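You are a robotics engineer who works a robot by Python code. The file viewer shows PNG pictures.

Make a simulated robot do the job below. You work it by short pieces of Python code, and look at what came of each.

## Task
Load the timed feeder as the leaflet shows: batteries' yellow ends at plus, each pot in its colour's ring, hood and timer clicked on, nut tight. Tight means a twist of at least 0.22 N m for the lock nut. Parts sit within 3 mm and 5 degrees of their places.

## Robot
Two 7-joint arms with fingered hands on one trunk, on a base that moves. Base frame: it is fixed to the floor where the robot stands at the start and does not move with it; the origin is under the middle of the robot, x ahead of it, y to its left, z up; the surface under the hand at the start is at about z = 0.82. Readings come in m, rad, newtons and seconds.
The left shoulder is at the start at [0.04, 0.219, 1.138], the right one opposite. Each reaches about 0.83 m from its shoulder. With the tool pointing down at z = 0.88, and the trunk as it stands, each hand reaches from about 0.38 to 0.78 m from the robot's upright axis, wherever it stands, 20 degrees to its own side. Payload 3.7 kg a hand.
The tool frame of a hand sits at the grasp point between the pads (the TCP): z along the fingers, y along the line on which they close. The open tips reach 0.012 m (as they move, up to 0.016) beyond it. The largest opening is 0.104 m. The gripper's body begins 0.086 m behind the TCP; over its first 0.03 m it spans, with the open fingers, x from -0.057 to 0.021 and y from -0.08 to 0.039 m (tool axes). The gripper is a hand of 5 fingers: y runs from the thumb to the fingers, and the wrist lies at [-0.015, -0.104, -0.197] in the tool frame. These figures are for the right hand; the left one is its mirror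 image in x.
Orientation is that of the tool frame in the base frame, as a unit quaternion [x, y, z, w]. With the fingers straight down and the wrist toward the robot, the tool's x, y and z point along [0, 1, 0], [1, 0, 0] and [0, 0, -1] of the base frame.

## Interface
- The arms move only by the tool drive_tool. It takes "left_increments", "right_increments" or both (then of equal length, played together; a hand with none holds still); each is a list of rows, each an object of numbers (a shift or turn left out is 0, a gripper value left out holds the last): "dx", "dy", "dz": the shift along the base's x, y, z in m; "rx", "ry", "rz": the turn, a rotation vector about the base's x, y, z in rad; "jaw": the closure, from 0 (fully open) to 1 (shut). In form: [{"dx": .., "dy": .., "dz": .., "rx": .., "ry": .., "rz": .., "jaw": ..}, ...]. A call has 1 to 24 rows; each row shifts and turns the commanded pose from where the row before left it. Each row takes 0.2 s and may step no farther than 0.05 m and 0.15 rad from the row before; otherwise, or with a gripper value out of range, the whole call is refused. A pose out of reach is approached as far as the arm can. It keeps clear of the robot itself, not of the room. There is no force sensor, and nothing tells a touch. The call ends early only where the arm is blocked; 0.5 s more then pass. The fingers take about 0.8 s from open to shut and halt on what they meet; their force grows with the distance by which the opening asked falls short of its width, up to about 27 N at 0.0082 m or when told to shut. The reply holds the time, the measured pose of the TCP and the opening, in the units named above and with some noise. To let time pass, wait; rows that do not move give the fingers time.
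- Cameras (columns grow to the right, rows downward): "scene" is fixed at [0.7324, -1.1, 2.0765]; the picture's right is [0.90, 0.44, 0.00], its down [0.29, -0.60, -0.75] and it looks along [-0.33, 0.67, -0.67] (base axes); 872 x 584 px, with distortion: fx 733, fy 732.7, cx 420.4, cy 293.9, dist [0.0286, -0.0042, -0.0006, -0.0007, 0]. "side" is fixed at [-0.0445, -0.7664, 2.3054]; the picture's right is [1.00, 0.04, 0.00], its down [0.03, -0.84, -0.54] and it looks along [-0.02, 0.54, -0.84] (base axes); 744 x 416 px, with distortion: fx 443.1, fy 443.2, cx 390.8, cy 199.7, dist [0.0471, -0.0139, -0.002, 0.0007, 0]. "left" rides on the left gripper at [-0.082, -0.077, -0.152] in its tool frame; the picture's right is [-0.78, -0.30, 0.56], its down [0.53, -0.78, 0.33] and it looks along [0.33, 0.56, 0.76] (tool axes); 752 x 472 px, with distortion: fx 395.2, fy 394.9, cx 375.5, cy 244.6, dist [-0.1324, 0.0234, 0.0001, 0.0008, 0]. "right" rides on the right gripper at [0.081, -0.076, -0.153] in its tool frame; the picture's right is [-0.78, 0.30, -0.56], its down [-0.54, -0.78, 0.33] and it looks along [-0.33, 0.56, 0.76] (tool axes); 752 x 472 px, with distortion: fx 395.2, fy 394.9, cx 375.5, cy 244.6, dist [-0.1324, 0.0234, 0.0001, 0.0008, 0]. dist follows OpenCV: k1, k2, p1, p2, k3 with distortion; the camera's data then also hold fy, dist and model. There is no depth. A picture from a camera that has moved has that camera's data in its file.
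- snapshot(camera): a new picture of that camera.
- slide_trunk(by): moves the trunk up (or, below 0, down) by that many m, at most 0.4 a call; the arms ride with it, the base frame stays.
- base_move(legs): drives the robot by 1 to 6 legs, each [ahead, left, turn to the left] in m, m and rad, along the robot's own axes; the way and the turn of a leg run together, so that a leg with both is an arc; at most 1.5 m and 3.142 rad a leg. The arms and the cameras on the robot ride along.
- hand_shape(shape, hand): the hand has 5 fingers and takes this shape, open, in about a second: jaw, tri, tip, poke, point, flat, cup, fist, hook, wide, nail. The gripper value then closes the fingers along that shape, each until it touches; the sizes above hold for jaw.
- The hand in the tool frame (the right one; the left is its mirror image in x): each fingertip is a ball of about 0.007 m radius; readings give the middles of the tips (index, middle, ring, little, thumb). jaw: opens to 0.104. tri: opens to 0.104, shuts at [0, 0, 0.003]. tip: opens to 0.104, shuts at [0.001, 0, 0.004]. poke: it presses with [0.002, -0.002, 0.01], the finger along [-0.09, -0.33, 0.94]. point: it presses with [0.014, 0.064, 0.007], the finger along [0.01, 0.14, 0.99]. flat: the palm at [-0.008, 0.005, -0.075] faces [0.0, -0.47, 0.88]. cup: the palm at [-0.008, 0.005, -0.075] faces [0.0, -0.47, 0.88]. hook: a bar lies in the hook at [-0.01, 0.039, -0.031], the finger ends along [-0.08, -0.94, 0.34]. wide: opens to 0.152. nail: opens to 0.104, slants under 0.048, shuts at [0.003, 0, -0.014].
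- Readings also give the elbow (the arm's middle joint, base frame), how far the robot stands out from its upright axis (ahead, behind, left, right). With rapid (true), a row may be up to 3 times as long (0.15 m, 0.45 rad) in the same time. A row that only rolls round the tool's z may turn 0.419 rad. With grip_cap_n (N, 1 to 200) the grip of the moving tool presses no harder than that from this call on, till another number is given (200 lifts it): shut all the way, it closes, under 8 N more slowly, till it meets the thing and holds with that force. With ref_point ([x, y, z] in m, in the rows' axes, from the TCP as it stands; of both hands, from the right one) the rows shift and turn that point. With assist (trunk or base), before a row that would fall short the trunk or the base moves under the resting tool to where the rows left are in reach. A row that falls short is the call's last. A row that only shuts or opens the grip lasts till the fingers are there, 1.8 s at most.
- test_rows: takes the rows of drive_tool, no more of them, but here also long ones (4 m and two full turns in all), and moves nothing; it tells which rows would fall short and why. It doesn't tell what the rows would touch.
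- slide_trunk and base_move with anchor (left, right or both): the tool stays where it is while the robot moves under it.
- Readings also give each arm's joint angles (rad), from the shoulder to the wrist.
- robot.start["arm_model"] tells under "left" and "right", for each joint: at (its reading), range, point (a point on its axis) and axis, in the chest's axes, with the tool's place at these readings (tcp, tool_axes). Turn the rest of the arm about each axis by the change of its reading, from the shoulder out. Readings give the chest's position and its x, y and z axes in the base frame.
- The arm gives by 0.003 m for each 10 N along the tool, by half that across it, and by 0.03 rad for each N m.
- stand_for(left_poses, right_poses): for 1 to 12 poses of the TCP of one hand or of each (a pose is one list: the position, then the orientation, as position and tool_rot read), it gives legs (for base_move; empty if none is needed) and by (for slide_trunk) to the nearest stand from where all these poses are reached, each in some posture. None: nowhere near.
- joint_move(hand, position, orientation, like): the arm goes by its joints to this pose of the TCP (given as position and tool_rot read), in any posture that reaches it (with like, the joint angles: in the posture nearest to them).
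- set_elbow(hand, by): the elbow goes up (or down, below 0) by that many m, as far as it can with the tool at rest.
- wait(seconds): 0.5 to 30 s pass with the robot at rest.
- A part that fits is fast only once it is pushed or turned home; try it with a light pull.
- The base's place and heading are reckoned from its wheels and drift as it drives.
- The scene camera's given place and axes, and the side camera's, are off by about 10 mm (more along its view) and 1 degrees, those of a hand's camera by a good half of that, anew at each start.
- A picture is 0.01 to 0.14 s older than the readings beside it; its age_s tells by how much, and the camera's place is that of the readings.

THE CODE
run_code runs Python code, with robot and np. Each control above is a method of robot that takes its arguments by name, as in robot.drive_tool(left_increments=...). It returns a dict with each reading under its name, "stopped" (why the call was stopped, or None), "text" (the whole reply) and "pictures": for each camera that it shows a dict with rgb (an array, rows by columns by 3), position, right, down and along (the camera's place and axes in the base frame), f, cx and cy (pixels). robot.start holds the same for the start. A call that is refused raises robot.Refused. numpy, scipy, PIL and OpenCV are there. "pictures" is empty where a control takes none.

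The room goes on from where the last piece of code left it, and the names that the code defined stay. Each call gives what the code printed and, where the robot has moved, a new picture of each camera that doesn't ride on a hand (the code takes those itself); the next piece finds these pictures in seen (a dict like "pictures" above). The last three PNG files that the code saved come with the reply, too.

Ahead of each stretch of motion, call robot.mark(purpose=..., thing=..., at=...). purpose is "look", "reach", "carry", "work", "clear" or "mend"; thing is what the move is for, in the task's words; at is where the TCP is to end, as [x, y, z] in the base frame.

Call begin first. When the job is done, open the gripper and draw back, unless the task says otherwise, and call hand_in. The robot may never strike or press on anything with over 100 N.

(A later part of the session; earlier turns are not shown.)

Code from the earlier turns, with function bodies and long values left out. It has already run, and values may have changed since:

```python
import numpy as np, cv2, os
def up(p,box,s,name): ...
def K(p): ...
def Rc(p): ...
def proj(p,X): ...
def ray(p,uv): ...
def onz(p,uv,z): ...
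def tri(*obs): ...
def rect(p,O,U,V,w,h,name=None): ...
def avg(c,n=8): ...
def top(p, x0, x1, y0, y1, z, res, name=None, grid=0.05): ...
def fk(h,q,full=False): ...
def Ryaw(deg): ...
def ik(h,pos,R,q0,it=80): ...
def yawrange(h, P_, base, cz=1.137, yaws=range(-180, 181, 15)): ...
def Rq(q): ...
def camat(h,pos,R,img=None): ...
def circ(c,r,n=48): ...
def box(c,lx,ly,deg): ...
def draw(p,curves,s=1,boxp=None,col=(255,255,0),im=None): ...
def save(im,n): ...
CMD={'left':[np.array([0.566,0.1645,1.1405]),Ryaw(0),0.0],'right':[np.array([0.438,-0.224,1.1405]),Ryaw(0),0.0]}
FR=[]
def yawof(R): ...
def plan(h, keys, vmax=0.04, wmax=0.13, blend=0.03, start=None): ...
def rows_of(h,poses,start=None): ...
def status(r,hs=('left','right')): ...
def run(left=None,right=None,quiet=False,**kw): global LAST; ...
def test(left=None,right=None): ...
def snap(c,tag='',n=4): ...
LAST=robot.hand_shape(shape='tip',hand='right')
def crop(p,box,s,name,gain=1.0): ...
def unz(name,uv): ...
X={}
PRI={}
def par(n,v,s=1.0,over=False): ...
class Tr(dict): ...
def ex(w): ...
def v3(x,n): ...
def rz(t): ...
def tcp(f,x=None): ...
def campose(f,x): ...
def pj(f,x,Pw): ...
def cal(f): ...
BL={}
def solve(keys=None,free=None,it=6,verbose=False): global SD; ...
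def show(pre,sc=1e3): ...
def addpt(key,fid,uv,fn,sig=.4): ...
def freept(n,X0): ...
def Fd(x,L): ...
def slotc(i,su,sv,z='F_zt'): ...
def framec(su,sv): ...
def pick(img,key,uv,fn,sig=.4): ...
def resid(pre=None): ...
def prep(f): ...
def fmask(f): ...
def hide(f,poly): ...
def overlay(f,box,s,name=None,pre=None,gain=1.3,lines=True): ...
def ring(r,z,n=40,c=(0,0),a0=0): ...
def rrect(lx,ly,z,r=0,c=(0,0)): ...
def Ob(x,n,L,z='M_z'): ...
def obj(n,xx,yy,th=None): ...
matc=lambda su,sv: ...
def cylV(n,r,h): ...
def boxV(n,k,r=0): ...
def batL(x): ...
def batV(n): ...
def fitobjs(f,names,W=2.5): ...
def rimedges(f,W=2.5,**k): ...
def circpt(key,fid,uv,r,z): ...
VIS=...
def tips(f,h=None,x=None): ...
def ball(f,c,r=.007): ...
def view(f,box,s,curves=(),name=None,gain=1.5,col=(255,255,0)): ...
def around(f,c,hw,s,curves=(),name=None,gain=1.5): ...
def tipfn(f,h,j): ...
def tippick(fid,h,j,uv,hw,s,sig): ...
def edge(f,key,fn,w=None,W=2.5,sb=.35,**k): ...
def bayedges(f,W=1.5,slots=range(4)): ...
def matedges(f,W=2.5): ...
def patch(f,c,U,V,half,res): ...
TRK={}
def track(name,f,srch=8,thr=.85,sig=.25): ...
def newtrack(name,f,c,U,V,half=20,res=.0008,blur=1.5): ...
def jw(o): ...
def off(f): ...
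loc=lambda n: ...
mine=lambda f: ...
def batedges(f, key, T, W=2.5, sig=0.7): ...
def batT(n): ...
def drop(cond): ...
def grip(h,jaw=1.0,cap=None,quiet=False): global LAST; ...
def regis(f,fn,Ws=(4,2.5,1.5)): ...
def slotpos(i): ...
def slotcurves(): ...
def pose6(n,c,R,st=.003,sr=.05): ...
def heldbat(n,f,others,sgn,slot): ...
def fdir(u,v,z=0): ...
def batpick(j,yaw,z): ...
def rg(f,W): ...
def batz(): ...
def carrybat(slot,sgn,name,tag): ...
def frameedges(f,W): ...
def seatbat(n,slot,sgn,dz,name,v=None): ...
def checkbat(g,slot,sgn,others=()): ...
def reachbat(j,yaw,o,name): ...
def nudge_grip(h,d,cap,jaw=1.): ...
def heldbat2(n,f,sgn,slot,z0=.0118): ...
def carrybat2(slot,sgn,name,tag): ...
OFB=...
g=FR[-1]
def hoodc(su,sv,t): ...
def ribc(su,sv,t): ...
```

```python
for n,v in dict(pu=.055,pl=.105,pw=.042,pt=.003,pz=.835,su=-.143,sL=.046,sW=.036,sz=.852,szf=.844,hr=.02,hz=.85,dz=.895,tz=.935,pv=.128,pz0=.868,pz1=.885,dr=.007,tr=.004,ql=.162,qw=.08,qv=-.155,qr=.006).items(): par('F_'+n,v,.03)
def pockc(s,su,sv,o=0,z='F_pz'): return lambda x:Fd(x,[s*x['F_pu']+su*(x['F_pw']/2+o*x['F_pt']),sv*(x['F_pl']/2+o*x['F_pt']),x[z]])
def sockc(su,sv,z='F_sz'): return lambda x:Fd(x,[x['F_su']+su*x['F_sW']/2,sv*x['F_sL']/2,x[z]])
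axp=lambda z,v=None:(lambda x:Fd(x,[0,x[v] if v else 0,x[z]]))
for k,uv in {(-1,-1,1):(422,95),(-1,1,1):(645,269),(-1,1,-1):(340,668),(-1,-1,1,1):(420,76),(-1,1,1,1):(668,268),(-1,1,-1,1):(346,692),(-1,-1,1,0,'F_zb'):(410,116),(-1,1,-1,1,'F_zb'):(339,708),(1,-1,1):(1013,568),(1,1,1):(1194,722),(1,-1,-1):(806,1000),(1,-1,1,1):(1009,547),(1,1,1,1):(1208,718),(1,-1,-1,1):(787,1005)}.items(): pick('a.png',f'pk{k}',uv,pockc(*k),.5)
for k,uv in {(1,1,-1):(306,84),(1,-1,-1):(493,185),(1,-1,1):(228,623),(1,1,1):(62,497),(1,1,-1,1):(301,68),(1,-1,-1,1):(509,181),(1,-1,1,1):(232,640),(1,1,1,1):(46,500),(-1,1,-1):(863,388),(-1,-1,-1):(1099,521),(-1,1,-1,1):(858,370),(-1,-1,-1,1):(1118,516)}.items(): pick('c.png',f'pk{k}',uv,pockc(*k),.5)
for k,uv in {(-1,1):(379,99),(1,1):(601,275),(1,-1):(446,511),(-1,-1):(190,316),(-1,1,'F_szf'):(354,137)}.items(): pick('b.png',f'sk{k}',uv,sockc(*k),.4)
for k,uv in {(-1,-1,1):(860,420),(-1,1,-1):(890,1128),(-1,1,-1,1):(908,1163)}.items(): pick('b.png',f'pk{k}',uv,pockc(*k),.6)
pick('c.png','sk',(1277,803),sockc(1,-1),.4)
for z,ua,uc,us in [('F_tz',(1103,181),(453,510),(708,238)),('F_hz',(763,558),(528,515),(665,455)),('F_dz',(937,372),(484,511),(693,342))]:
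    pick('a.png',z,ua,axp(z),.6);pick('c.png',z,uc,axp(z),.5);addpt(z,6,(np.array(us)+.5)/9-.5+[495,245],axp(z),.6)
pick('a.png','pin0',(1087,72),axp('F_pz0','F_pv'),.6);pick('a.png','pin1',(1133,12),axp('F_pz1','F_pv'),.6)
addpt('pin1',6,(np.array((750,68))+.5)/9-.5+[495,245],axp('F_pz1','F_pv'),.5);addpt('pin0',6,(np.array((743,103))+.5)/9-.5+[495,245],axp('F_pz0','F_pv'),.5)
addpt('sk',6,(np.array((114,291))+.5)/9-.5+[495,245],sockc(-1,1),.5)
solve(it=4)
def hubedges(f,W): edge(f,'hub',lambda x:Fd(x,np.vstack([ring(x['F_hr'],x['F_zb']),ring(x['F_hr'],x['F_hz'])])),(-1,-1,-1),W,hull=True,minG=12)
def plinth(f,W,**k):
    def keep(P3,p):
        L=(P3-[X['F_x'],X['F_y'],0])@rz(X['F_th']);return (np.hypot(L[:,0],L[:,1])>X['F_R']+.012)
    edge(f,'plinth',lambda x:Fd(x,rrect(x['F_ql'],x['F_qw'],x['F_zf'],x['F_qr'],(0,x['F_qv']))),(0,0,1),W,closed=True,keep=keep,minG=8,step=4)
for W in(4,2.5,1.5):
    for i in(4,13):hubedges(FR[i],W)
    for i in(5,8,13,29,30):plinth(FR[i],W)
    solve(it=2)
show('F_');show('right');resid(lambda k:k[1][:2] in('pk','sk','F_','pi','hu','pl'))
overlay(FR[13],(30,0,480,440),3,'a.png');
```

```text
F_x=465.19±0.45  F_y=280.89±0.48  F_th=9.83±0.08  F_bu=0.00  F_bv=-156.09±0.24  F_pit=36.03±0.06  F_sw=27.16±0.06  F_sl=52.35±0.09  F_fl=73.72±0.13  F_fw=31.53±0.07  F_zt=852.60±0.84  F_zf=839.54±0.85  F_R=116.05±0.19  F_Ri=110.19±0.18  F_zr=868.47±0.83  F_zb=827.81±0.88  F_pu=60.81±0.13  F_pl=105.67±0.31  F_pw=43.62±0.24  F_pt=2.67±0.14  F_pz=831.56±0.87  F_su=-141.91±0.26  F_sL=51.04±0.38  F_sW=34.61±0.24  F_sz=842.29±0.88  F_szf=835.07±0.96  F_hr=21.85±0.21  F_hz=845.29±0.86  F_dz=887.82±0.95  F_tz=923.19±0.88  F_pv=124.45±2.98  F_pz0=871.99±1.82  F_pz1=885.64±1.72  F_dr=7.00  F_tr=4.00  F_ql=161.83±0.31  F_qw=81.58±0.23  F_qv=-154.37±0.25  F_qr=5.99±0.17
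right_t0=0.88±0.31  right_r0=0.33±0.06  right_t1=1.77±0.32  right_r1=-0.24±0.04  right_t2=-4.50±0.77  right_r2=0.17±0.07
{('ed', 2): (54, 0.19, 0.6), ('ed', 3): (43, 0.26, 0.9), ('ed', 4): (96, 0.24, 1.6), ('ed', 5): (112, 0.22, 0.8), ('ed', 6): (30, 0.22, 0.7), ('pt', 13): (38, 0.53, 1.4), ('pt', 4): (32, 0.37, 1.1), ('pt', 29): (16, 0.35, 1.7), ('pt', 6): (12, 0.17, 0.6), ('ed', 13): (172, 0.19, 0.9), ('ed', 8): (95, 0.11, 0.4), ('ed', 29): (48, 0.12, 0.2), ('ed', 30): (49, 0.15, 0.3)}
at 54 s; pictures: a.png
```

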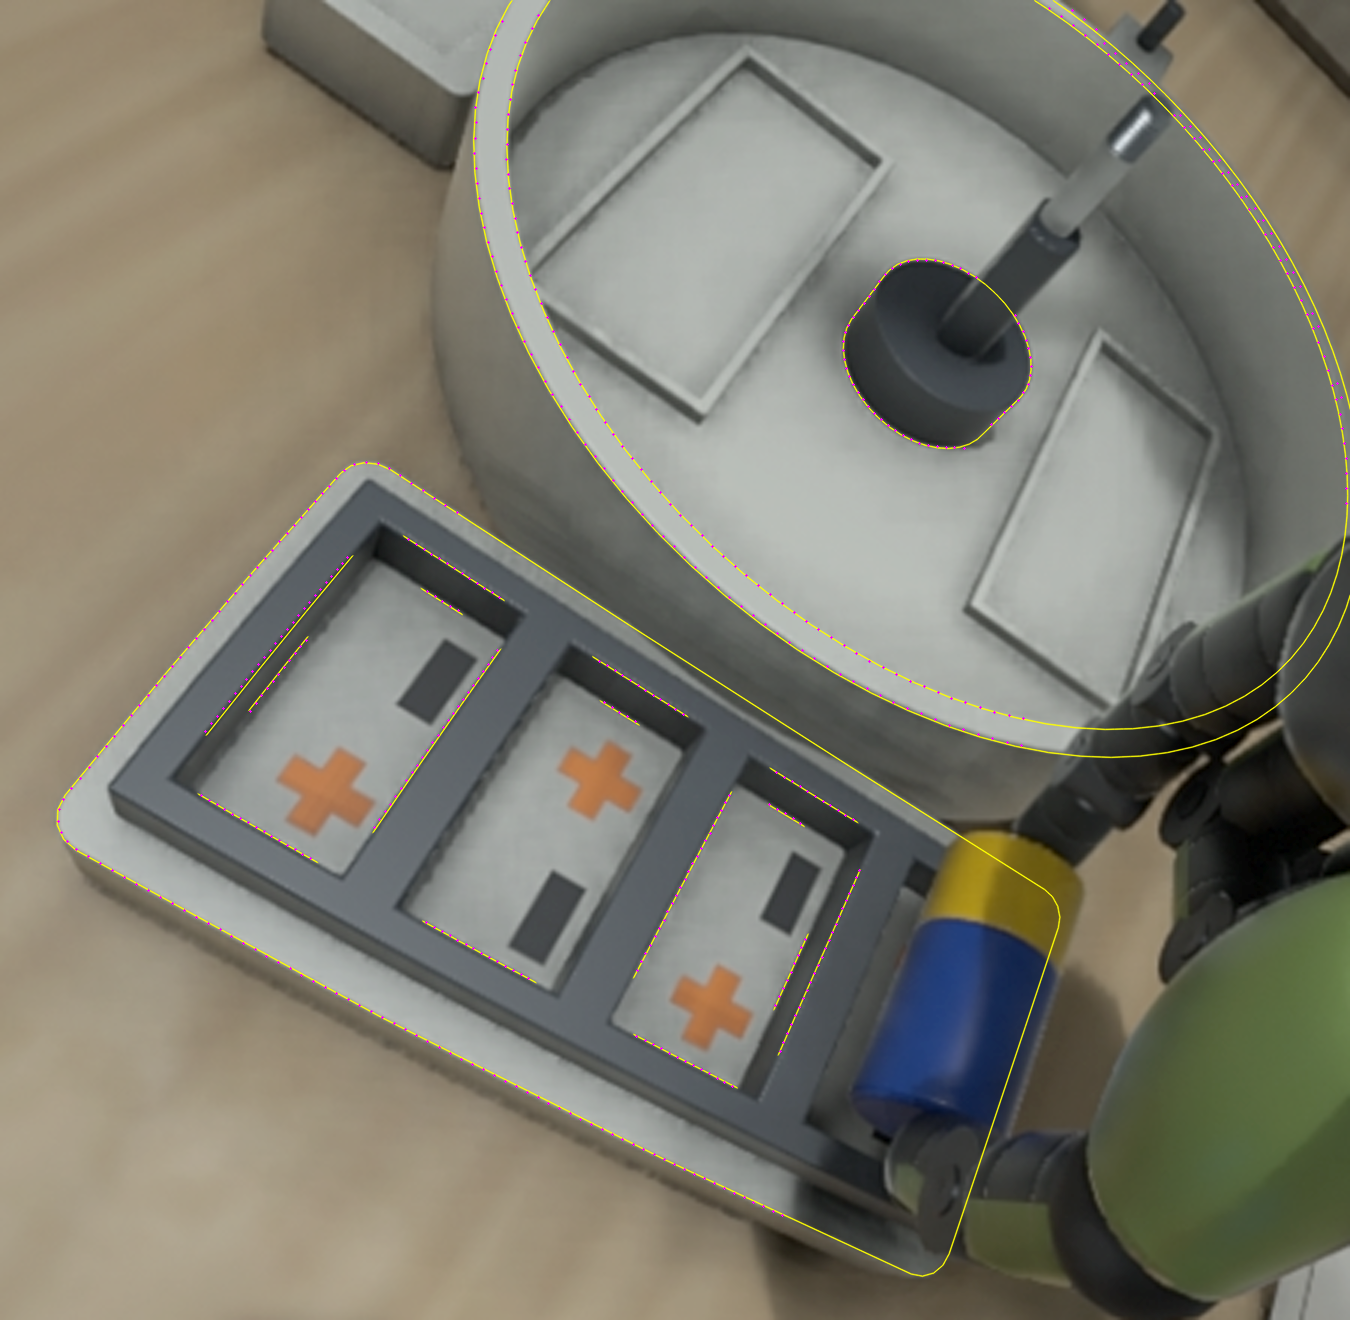

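```python
def shape(h,s):
    global LAST
    LAST=robot.hand_shape(shape=s,hand=h);CMD[h][2]=0.;print(LAST[h+'_fingertips'],LAST[h+'_opening'])
p0=CMD['right'][0];hy=np.degrees(X['hood_th'])+90
pre=np.array([X['hood_x'],X['hood_y'],.905])
R_=plan('right',[(p0+[0,0,.04],None,None,.025),(pre+[0,0,.012],hy,0.),(pre,None,None,.02)])
t=test(right=R_+plan('right',[(pre-[0,0,.036],None,None)],start=R_[-1]))
if 'every row' in t['text']:
    robot.mark(purpose='reach',thing='hood',at=[float(pre[0]),float(pre[1]),.870])
    run(right=R_);shape('right','tri')
    f=snap('right','hood pre');l=snap('left','bay full');s=snap('scene','hood pre')
    def hoodcurves(T=None):
        T=T or (lambda x,L:Ob(x,'hood',L));c=[0,1,2,3,0]
        return [T(X,rrect(X['hood_l'],X['hood_w'],z))[c] for z in(0,X['hood_h'])]+[T(X,rrect(X['rib_l'],X['rib_w'],X['hood_h']+z))[c] for z in(0,X['rib_h'])]
    view(f,(0,0,752,472),2,hoodcurves(),'a.png',1.8);view(l,(550,185,752,350),5,slotcurves(),'b.png')
```

```text
17 rows: every row is in reach
right fingertips at the last pose, as now bent (base frame): [[0.584, -0.205, 0.866], [0.596, -0.244, 0.918], [0.613, -0.245, 0.928], [0.625, -0.246, 0.932], [0.59, -0.276, 0.867]]
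t 58.1 rows 14
right pos [ 0.5879 -0.2397  0.9043] err mm [ 1.3 -0.1 -0.7] rot err deg [ 0.11  0.23 -0.08] open 0.0966 q [1.545, 0.571, -1.665, 0.747, 2.286, -1.443, -1.552]
[[0.0075, 0.0587, 0.0035], [-0.0099, 0.053, 0.0046], [-0.0252, -0.0069, -0.055], [-0.0375, -0.0094, -0.0624], [0.0004, -0.0589, 0.0023]] 0.0956
at 65 s; pictures: scene, side, a.png, b.png
```

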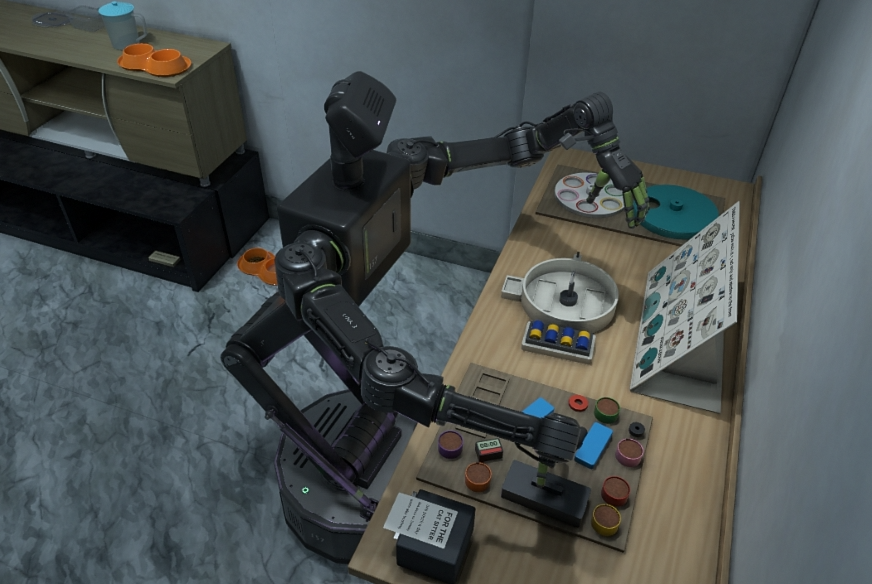

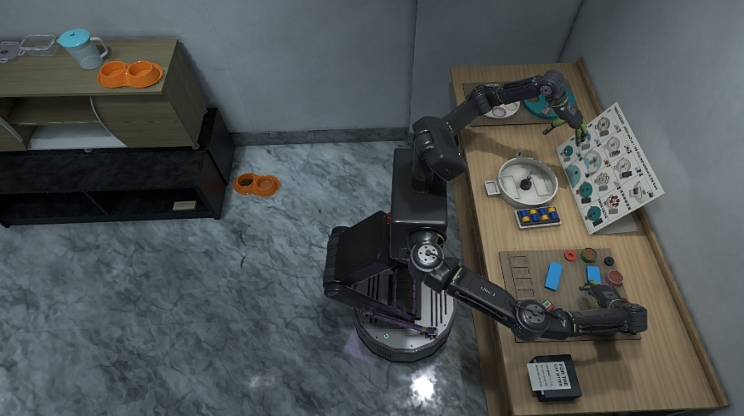

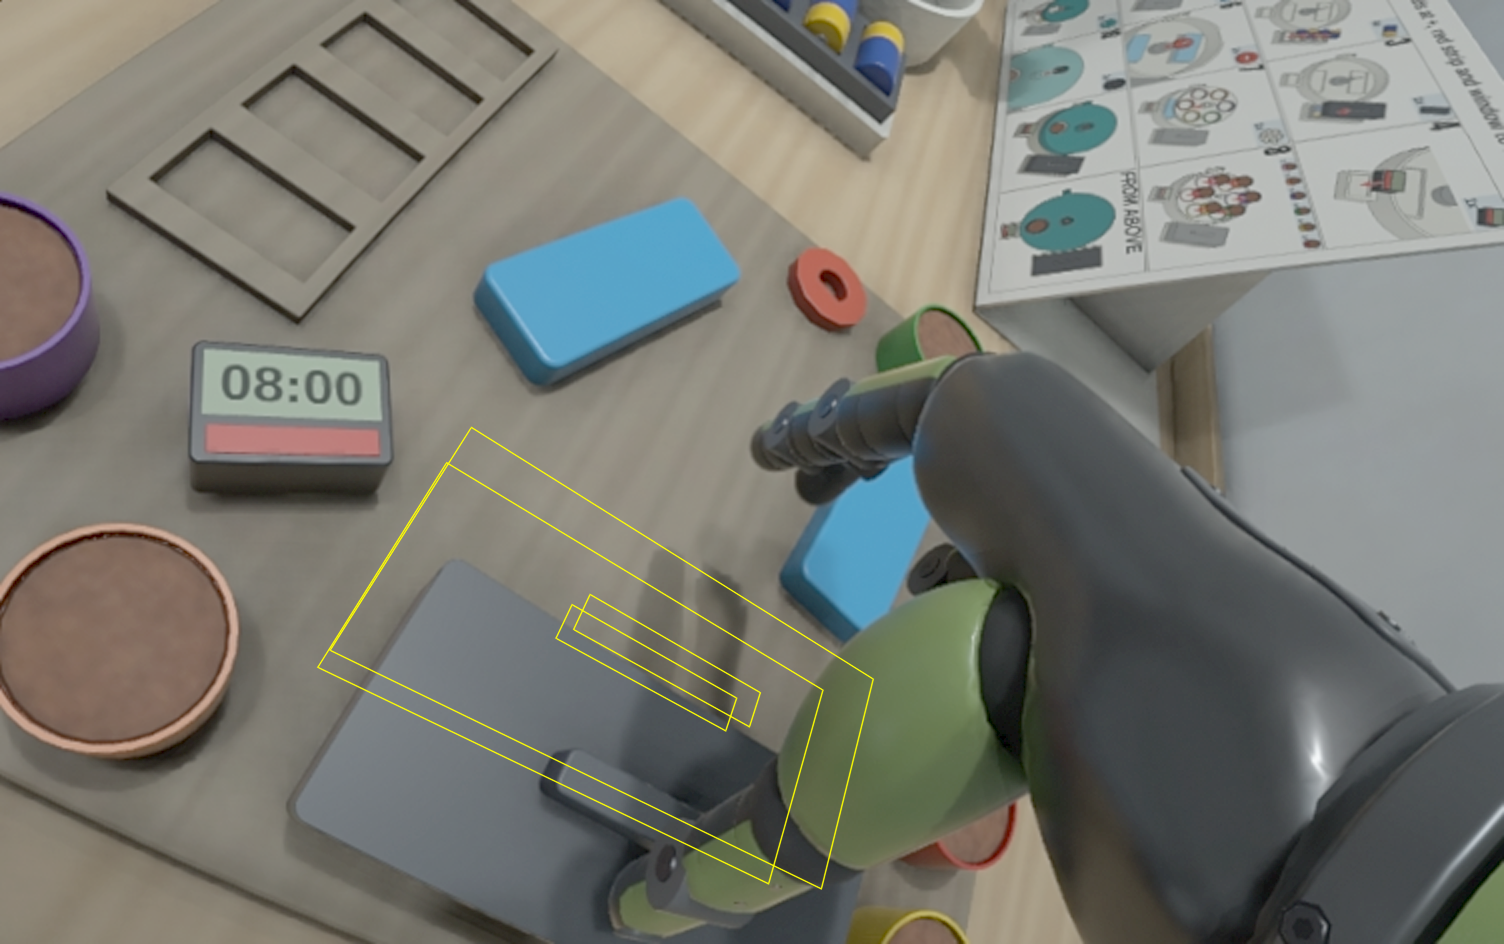

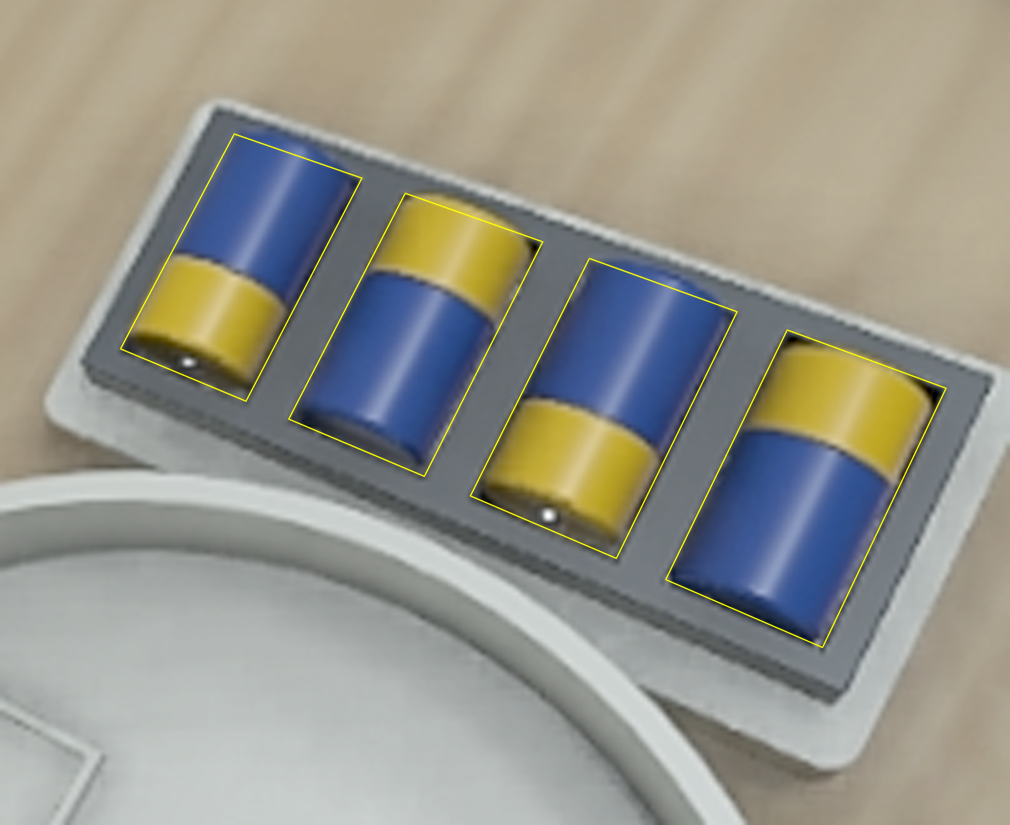

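```python
print(LAST['text'])
f=snap('right','hood pre2');s=snap('scene','hood pre2')
a=view(FR[6],(440,400,660,560),5,[],gain=1.8);b=view(s,(440,400,660,560),5,hoodcurves(),gain=1.8);save(np.vstack([a,b]),'a.png')
view(f,(100,170,520,472),3,[],'b.png',1.8)
print(np.abs(f['rgb'].astype(int)-FR[-5]['rgb']).mean(),FR[-5]['tag'])
```

```text
t: 59.3
left_position: [0.5198, 0.2924, 1.1117]
left_tool_rot: [0.83, 0.558, 0.0, 0.001]
left_opening: 0.1034
left_shape: jaw
left_fingertips: [[-0.0053, 0.0581, 0.0032], [0.0114, 0.0587, 0.0041], [0.0283, 0.0593, 0.0006], [0.0433, 0.0568, -0.0186], [-0.0006, -0.059, 0.0019]]
left_joint angles: [1.361, 0.902, -0.649, 1.663, 1.312, -1.696, 0.199]
left_elbow: [0.2442, 0.4613, 1.1108]
right_position: [0.5879, -0.2399, 0.9042]
right_tool_rot: [-0.04, 0.999, 0.001, -0.002]
right_opening: 0.0956
right_shape: tri
right_fingertips: [[0.0075, 0.0587, 0.0035], [-0.0099, 0.053, 0.0046], [-0.0252, -0.0069, -0.055], [-0.0375, -0.0094, -0.0624], [0.0004, -0.0589, 0.0023]]
right_joint angles: [1.545, 0.571, -1.665, 0.747, 2.286, -1.443, -1.552]
right_elbow: [0.3179, -0.3754, 1.1277]
trunk travel left (down, up): [-0.375, 0.096]
robot x, y, heading: [-0.0005, 0.0018, -0.001]
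stands out: [0.652, 0.359, 0.539, 0.436]
chest position: [0.0033, -0.0002, 1.1385]
chest axes: [[1.0, 0.0, -0.0028], [0.0, 1.0, -0.0004], [0.0028, 0.0004, 1.0]]
0.5408815662940257 hood pre
at 70 s; pictures: a.png, b.png
```

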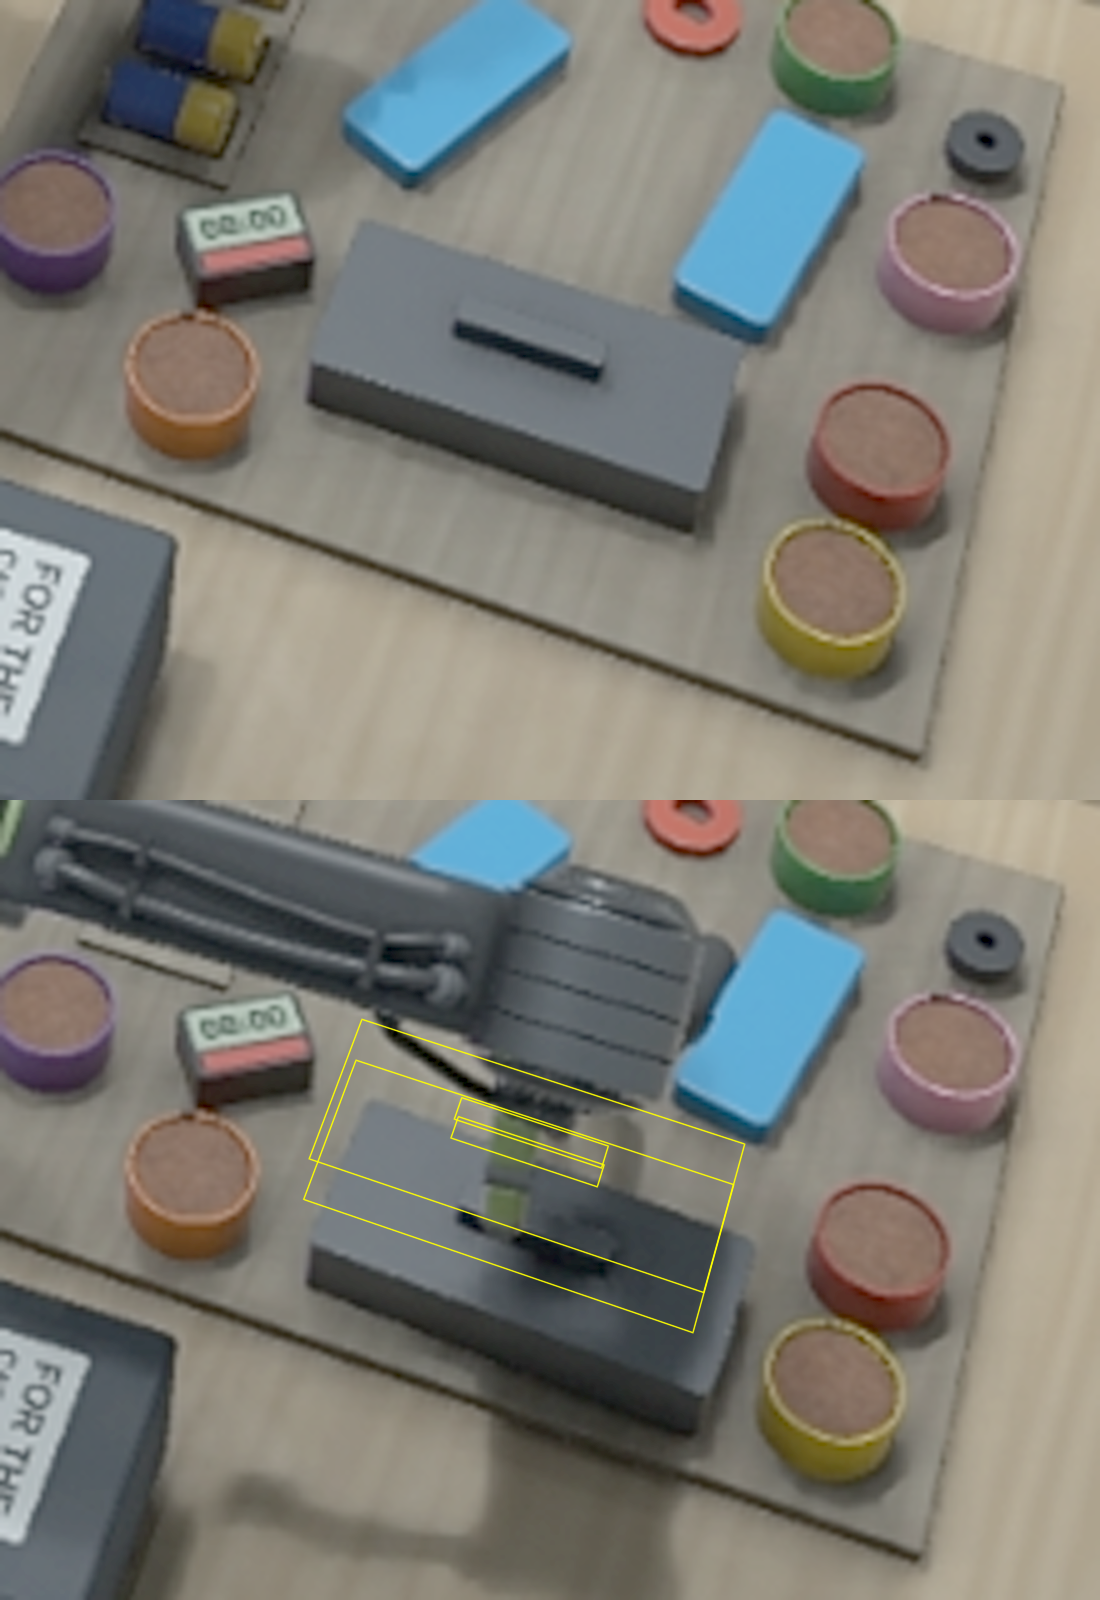

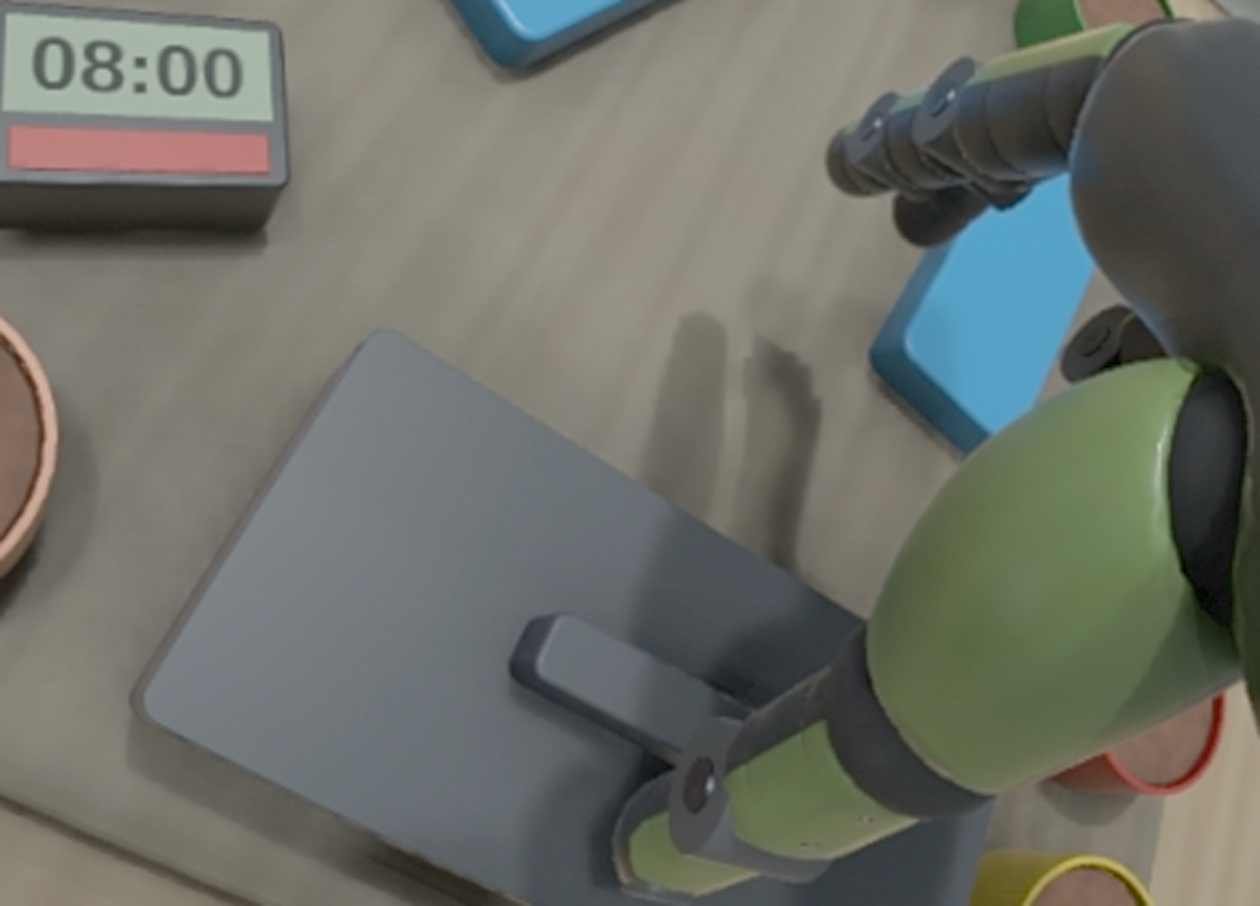

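```python
l2=snap('left','bay full2')
print([(g['id'],g['cam'],g['tag']) for g in FR[-7:]])
def dif(a,b): return np.clip(cv2.GaussianBlur(np.abs(a['rgb'].astype(np.float32)-b['rgb']).mean(2),(0,0),1)*20,0,255).astype(np.uint8)
save(np.vstack([dif(FR[31],FR[34]),dif(FR[32],l2),dif(FR[33],FR[35])[100:584,120:872]]),'a.png')
# keep the old hood sizes, free its place
for n in('hood_l','hood_w','hood_h','rib_l','rib_w','rib_h'):PRI[n]=(X[n],.0005)
drop(lambda k:k[1].startswith('hood'))
for i in VIS:VIS[i]=[n for n in VIS[i] if n!='hood']
f=FR[34];s=FR[35]
regis(f,lambda f,W:(fitobjs(f,['purple','orange','ice1','wash'],W),[track(k,f,8) for k in TRK]))
obj('hood',.59,-.285,4.7)
for k,uv in {(-1,1,1):(385,323),(-1,-1,1):(138,707)}.items(): pick('b.png',f'hood{k}',uv,hoodc(*k),1.)
for k,uv in {(-1,1,1):(372,1099),(1,1,1):(756,1238),(1,-1,1):(708,1397),(-1,-1,1):(311,1245),(-1,-1,0):(306,1286),(1,-1,0):(697,1436)}.items(): addpt(f'hood{k}',35,(np.array(uv)-[0,800]+.5)/5-.5+[440,400],hoodc(*k),.6)
hk=lambda:[k for k in BL if k[1].startswith('hood')]
solve(hk(),lambda n:n.startswith('hood') or n.startswith('rib'));show('hood')
view(f,(100,230,520,472),3,hoodcurves(),'b.png',1.8);
```

```text
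[(30, 'right', 'fourth battery released'), (31, 'right', 'hood pre'), (32, 'left', 'bay full'), (33, 'scene', 'hood pre'), (34, 'right', 'hood pre2'), (35, 'scene', 'hood pre2'), (36, 'left', 'bay full2')]
34 hood pre2 tcp [ 0.5879 -0.2401  0.9046] yaw 94.64 tcp-cmd [ 1.2 -0.5 -0.4] [-0.16  0.48 -0.02] read-cmd [ 1.3 -0.3 -0.8]
hood_x=602.61±0.31  hood_y=-276.81±0.42  hood_th=2.12±0.27  hood_l=154.89±0.41  hood_w=71.35±0.40  hood_h=27.65±0.47
at 73 s; pictures: a.png, b.png
```

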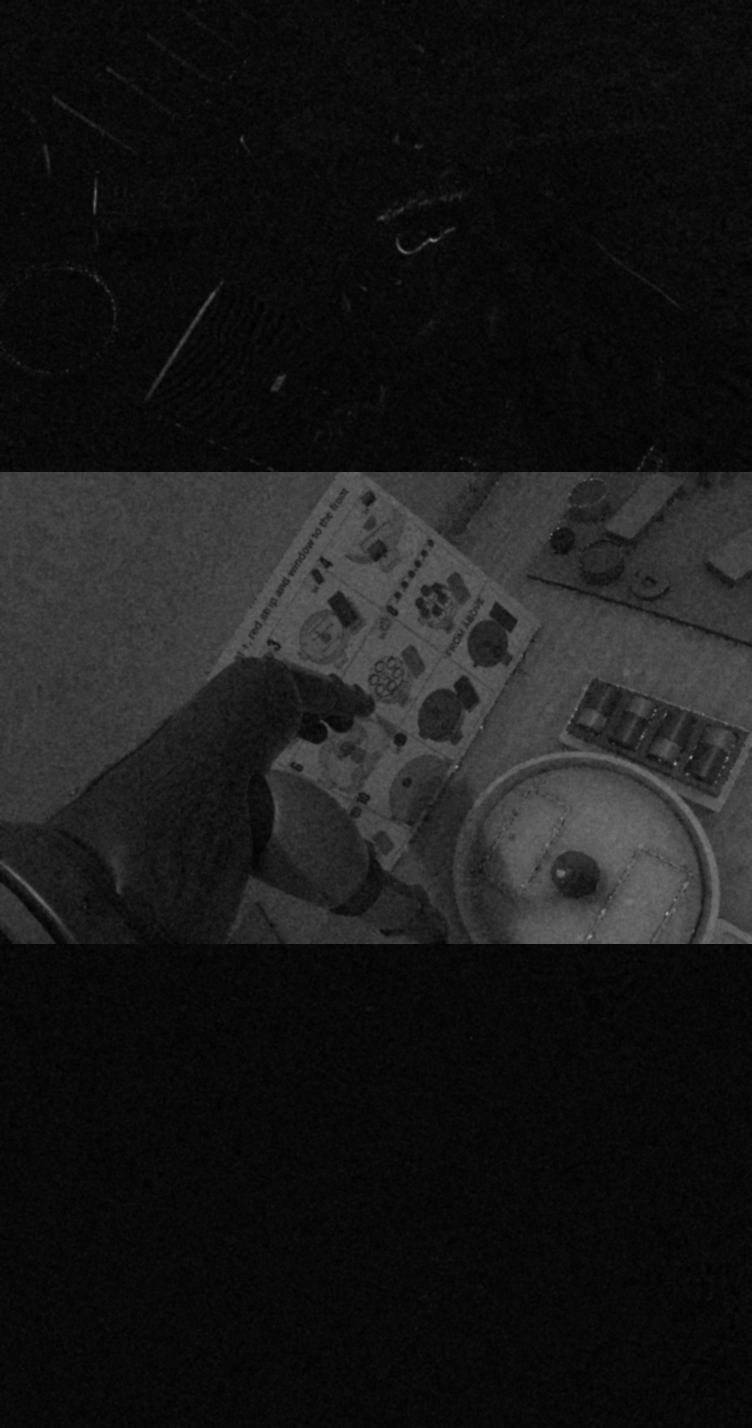

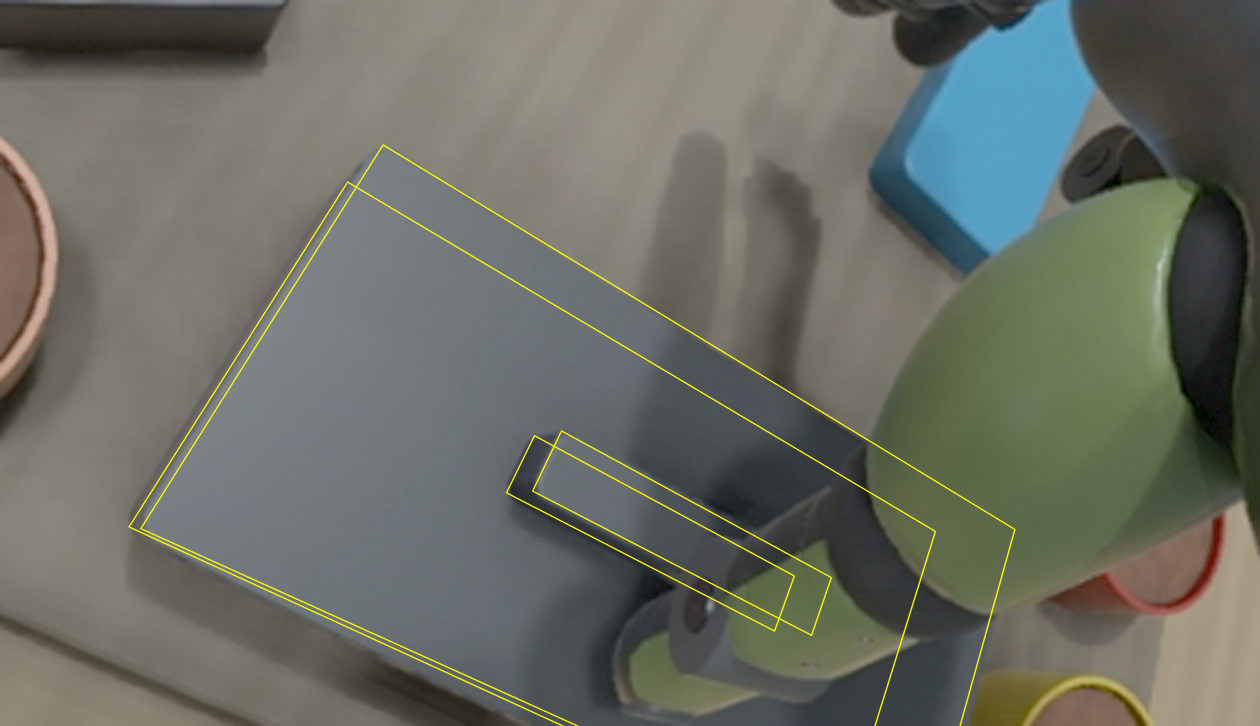

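```python
print([round(p[0][2],4) for p in R_])
def hoodedges(f,key,T,W,w=None,rib=True):
    cs=[(1,1),(-1,1),(-1,-1),(1,-1)];c0=T(X,[0,0,0])[0]
    for k in range(4):
        a,b=np.array(cs[k]),np.array(cs[(k+1)%4])
        def mk(z,a=a,b=b): return lambda x:T(x,np.c_[np.linspace(a*.93+b*.07,a*.07+b*.93,6)*[x['hood_l']/2,x['hood_w']/2],np.full(6,z*x['hood_h'])])
        V=mk(1)(X);t=V[-1]-V[0];nin=np.array([-t[1],t[0],0]);nin/=np.linalg.norm(nin);d=campose(f,X)[1]-V.mean(0);vis=d@nin/d[2]
        if vis>.02: edge(f,f'{key}t{k}',mk(1),w,W,step=4,sb=.3)
        elif vis<-.15:
            edge(f,f'{key}t{k}',mk(1),(1,1,1),W,step=4,sb=.5);edge(f,f'{key}b{k}',mk(0),(-1,-1,-1),W,step=4,sb=.4)
hT=lambda x,L:Ob(x,'hood',L)
hide(s,[(480,400),(590,400),(585,455),(560,470),(566,497),(530,490),(533,462),(480,450)])
for W in(3,2):
    hoodedges(f,'hood',hT,W);hoodedges(s,'hood',hT,W);solve(hk(),lambda n:n.startswith('hood'),4)
show('hood')
hy=np.degrees(X['hood_th'])+90;o=off(f)
tp=np.array([X['hood_x'],X['hood_y'],X['M_z']+X['hood_h']+.0085+.004])+Ryaw(hy)@[.001,.001,0]-o
R_=plan('right',[(np.r_[tp[:2],.899],hy,jw(.045),.025),(tp,None,jw(.036),.014)])
t=test(right=R_);print(tp,ik('right',tp-[0,0,1.137],Ryaw(hy),LAST['right_joint angles']))
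if 'every row' in t['text']:
    robot.mark(purpose='mend',thing='hood',at=[float(v) for v in tp])
    run(right=R_);print(LAST['right_fingertips'])
    f=snap('right','hood open');s=snap('scene','hood open')
    view(f,(0,0,752,472),2,hoodcurves(),'a.png',1.8)
```

```text
[np.float64(0.8715), np.float64(0.8919), np.float64(0.904), np.float64(0.9058), np.float64(0.9071), np.float64(0.9084), np.float64(0.9097), np.float64(0.911), np.float64(0.9123), np.float64(0.9136), np.float64(0.9149), np.float64(0.9159), np.float64(0.9101), np.float64(0.905)]
hood_x=602.44±0.29  hood_y=-276.80±0.23  hood_th=2.01±0.09  hood_l=154.98±0.41  hood_w=71.78±0.30  hood_h=27.85±0.45
34 hood pre2 tcp [ 0.5879 -0.2401  0.9046] yaw 94.64 tcp-cmd [ 1.2 -0.5 -0.4] [-0.16  0.48 -0.02] read-cmd [ 1.3 -0.3 -0.8]
6 rows: every row is in reach
right fingertips at the last pose, as now bent (base frame): [[0.591, -0.218, 0.869], [0.607, -0.217, 0.868], [0.626, -0.282, 0.928], [0.638, -0.284, 0.934], [0.602, -0.335, 0.87]]
[ 0.6002 -0.2754  0.8716] (array([ 1.4661,  0.4438, -1.6569,  0.3687,  2.3013, -1.5314, -1.7403]), np.float64(0.00019411994946470825))
t 77.1 rows 6
right pos [ 0.6007 -0.2754  0.8741] err mm [ 0.5 -0.   2.5] rot err deg [-0.23  0.23  0.05] open 0.0401 q [1.47, 0.49, -1.627, 0.463, 2.267, -1.51, -1.696]
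[[0.0081, 0.0246, 0.0048], [-0.0091, 0.0259, 0.0036], [-0.0252, -0.0069, -0.055], [-0.0375, -0.0094, -0.0624], [0.0, -0.0288, 0.0027]]
at 77 s; pictures: scene, side, a.png
```

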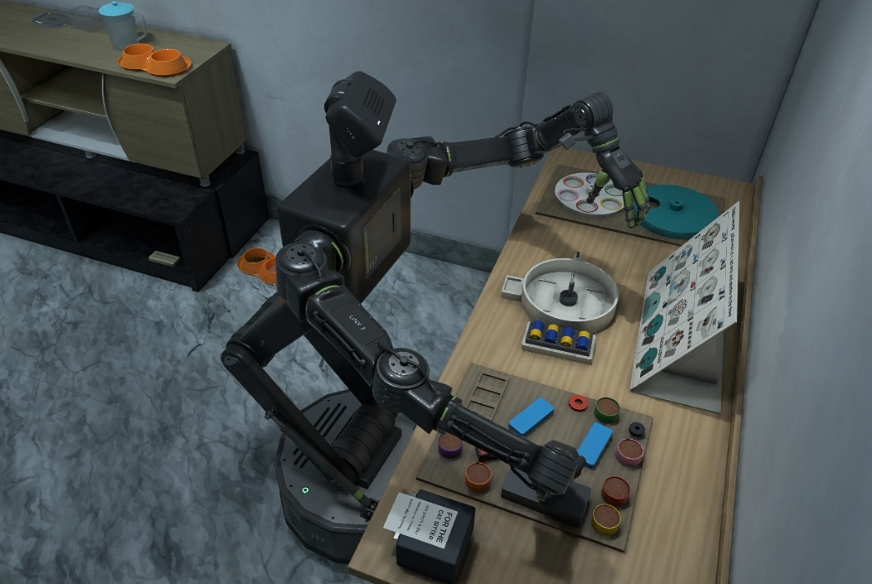

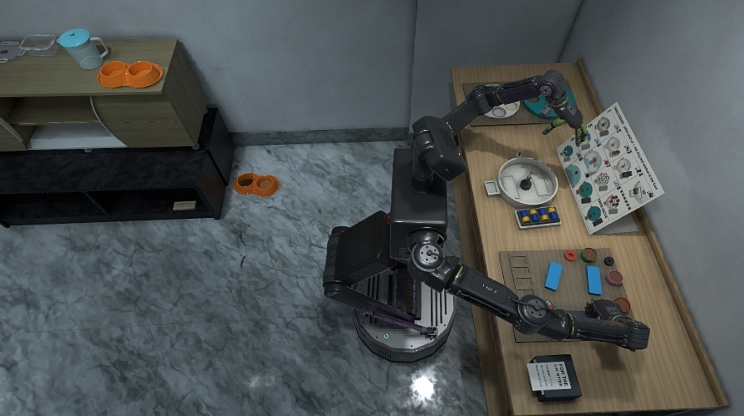

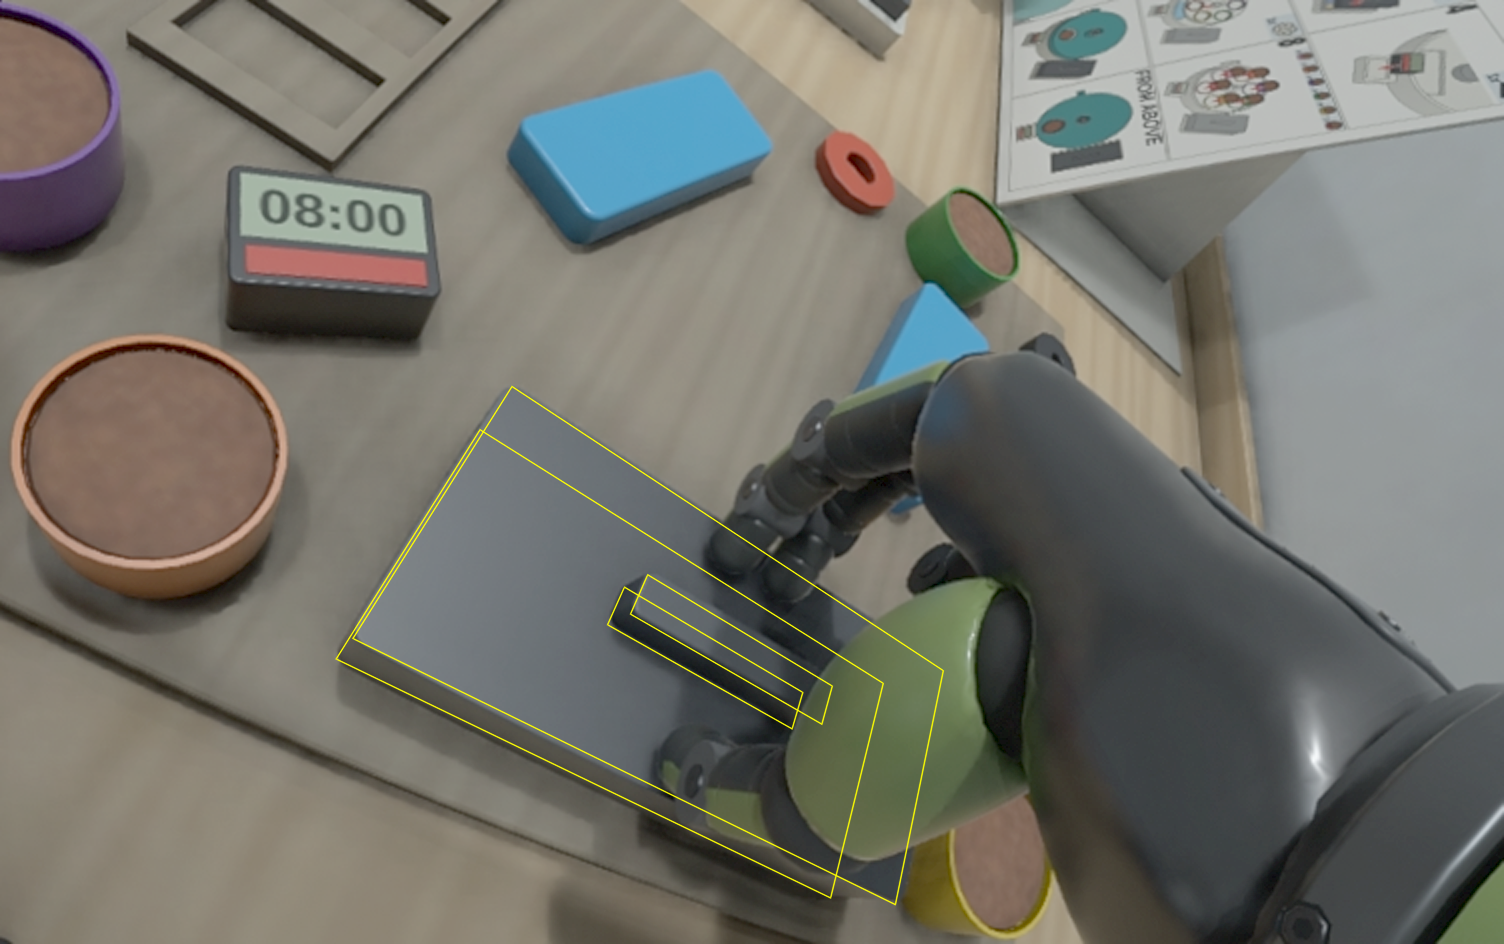

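```python
hide(f,[(345,255),(350,295),(400,305),(420,200)]);hide(f,[(322,360),(322,440),(400,450),(400,360)])
o=regis(f,lambda f,W:(fitobjs(f,['purple','orange','ice1','wash','green'],W),[track(k,f,8) for k in TRK],hoodedges(f,'hood',hT,W)))
pt,Rt=tcp(f);print('hood top centre in tool',Rt.T@(hT(X,[0,0,X['hood_h']])[0]-pt)*1e3)
dz=(X['M_z']+X['hood_h']+.0085+.004)-pt[2];print(dz)
nudge_grip('right',[0,0,dz],25)
f=snap('right','hood grip');view(f,(130,150,500,472),3,hoodcurves(),'a.png',1.8);
```

```text
37 hood open tcp [ 0.6014 -0.2764  0.8733] yaw 91.97 tcp-cmd [ 1.2 -1.   1.8] [-0.42  0.52 -0.05] read-cmd [ 0.5 -0.   2.5]
hood top centre in tool [-1.1603 -0.3668 14.6224]
-0.0021296329870621467
t 78.3 rows 3
right pos [ 0.6005 -0.2774  0.8739] err mm [ 0.3 -2.   4.5] rot err deg [-0.23  0.11 -0.06] open 0.0172 q [1.471, 0.494, -1.627, 0.466, 2.264, -1.508, -1.695]
tips [[0.0084, 0.0158, 0.0046], [-0.0092, 0.0169, 0.0039], [0.0003, -0.0198, 0.0037]]
at 78 s; pictures: scene, side, a.png
```

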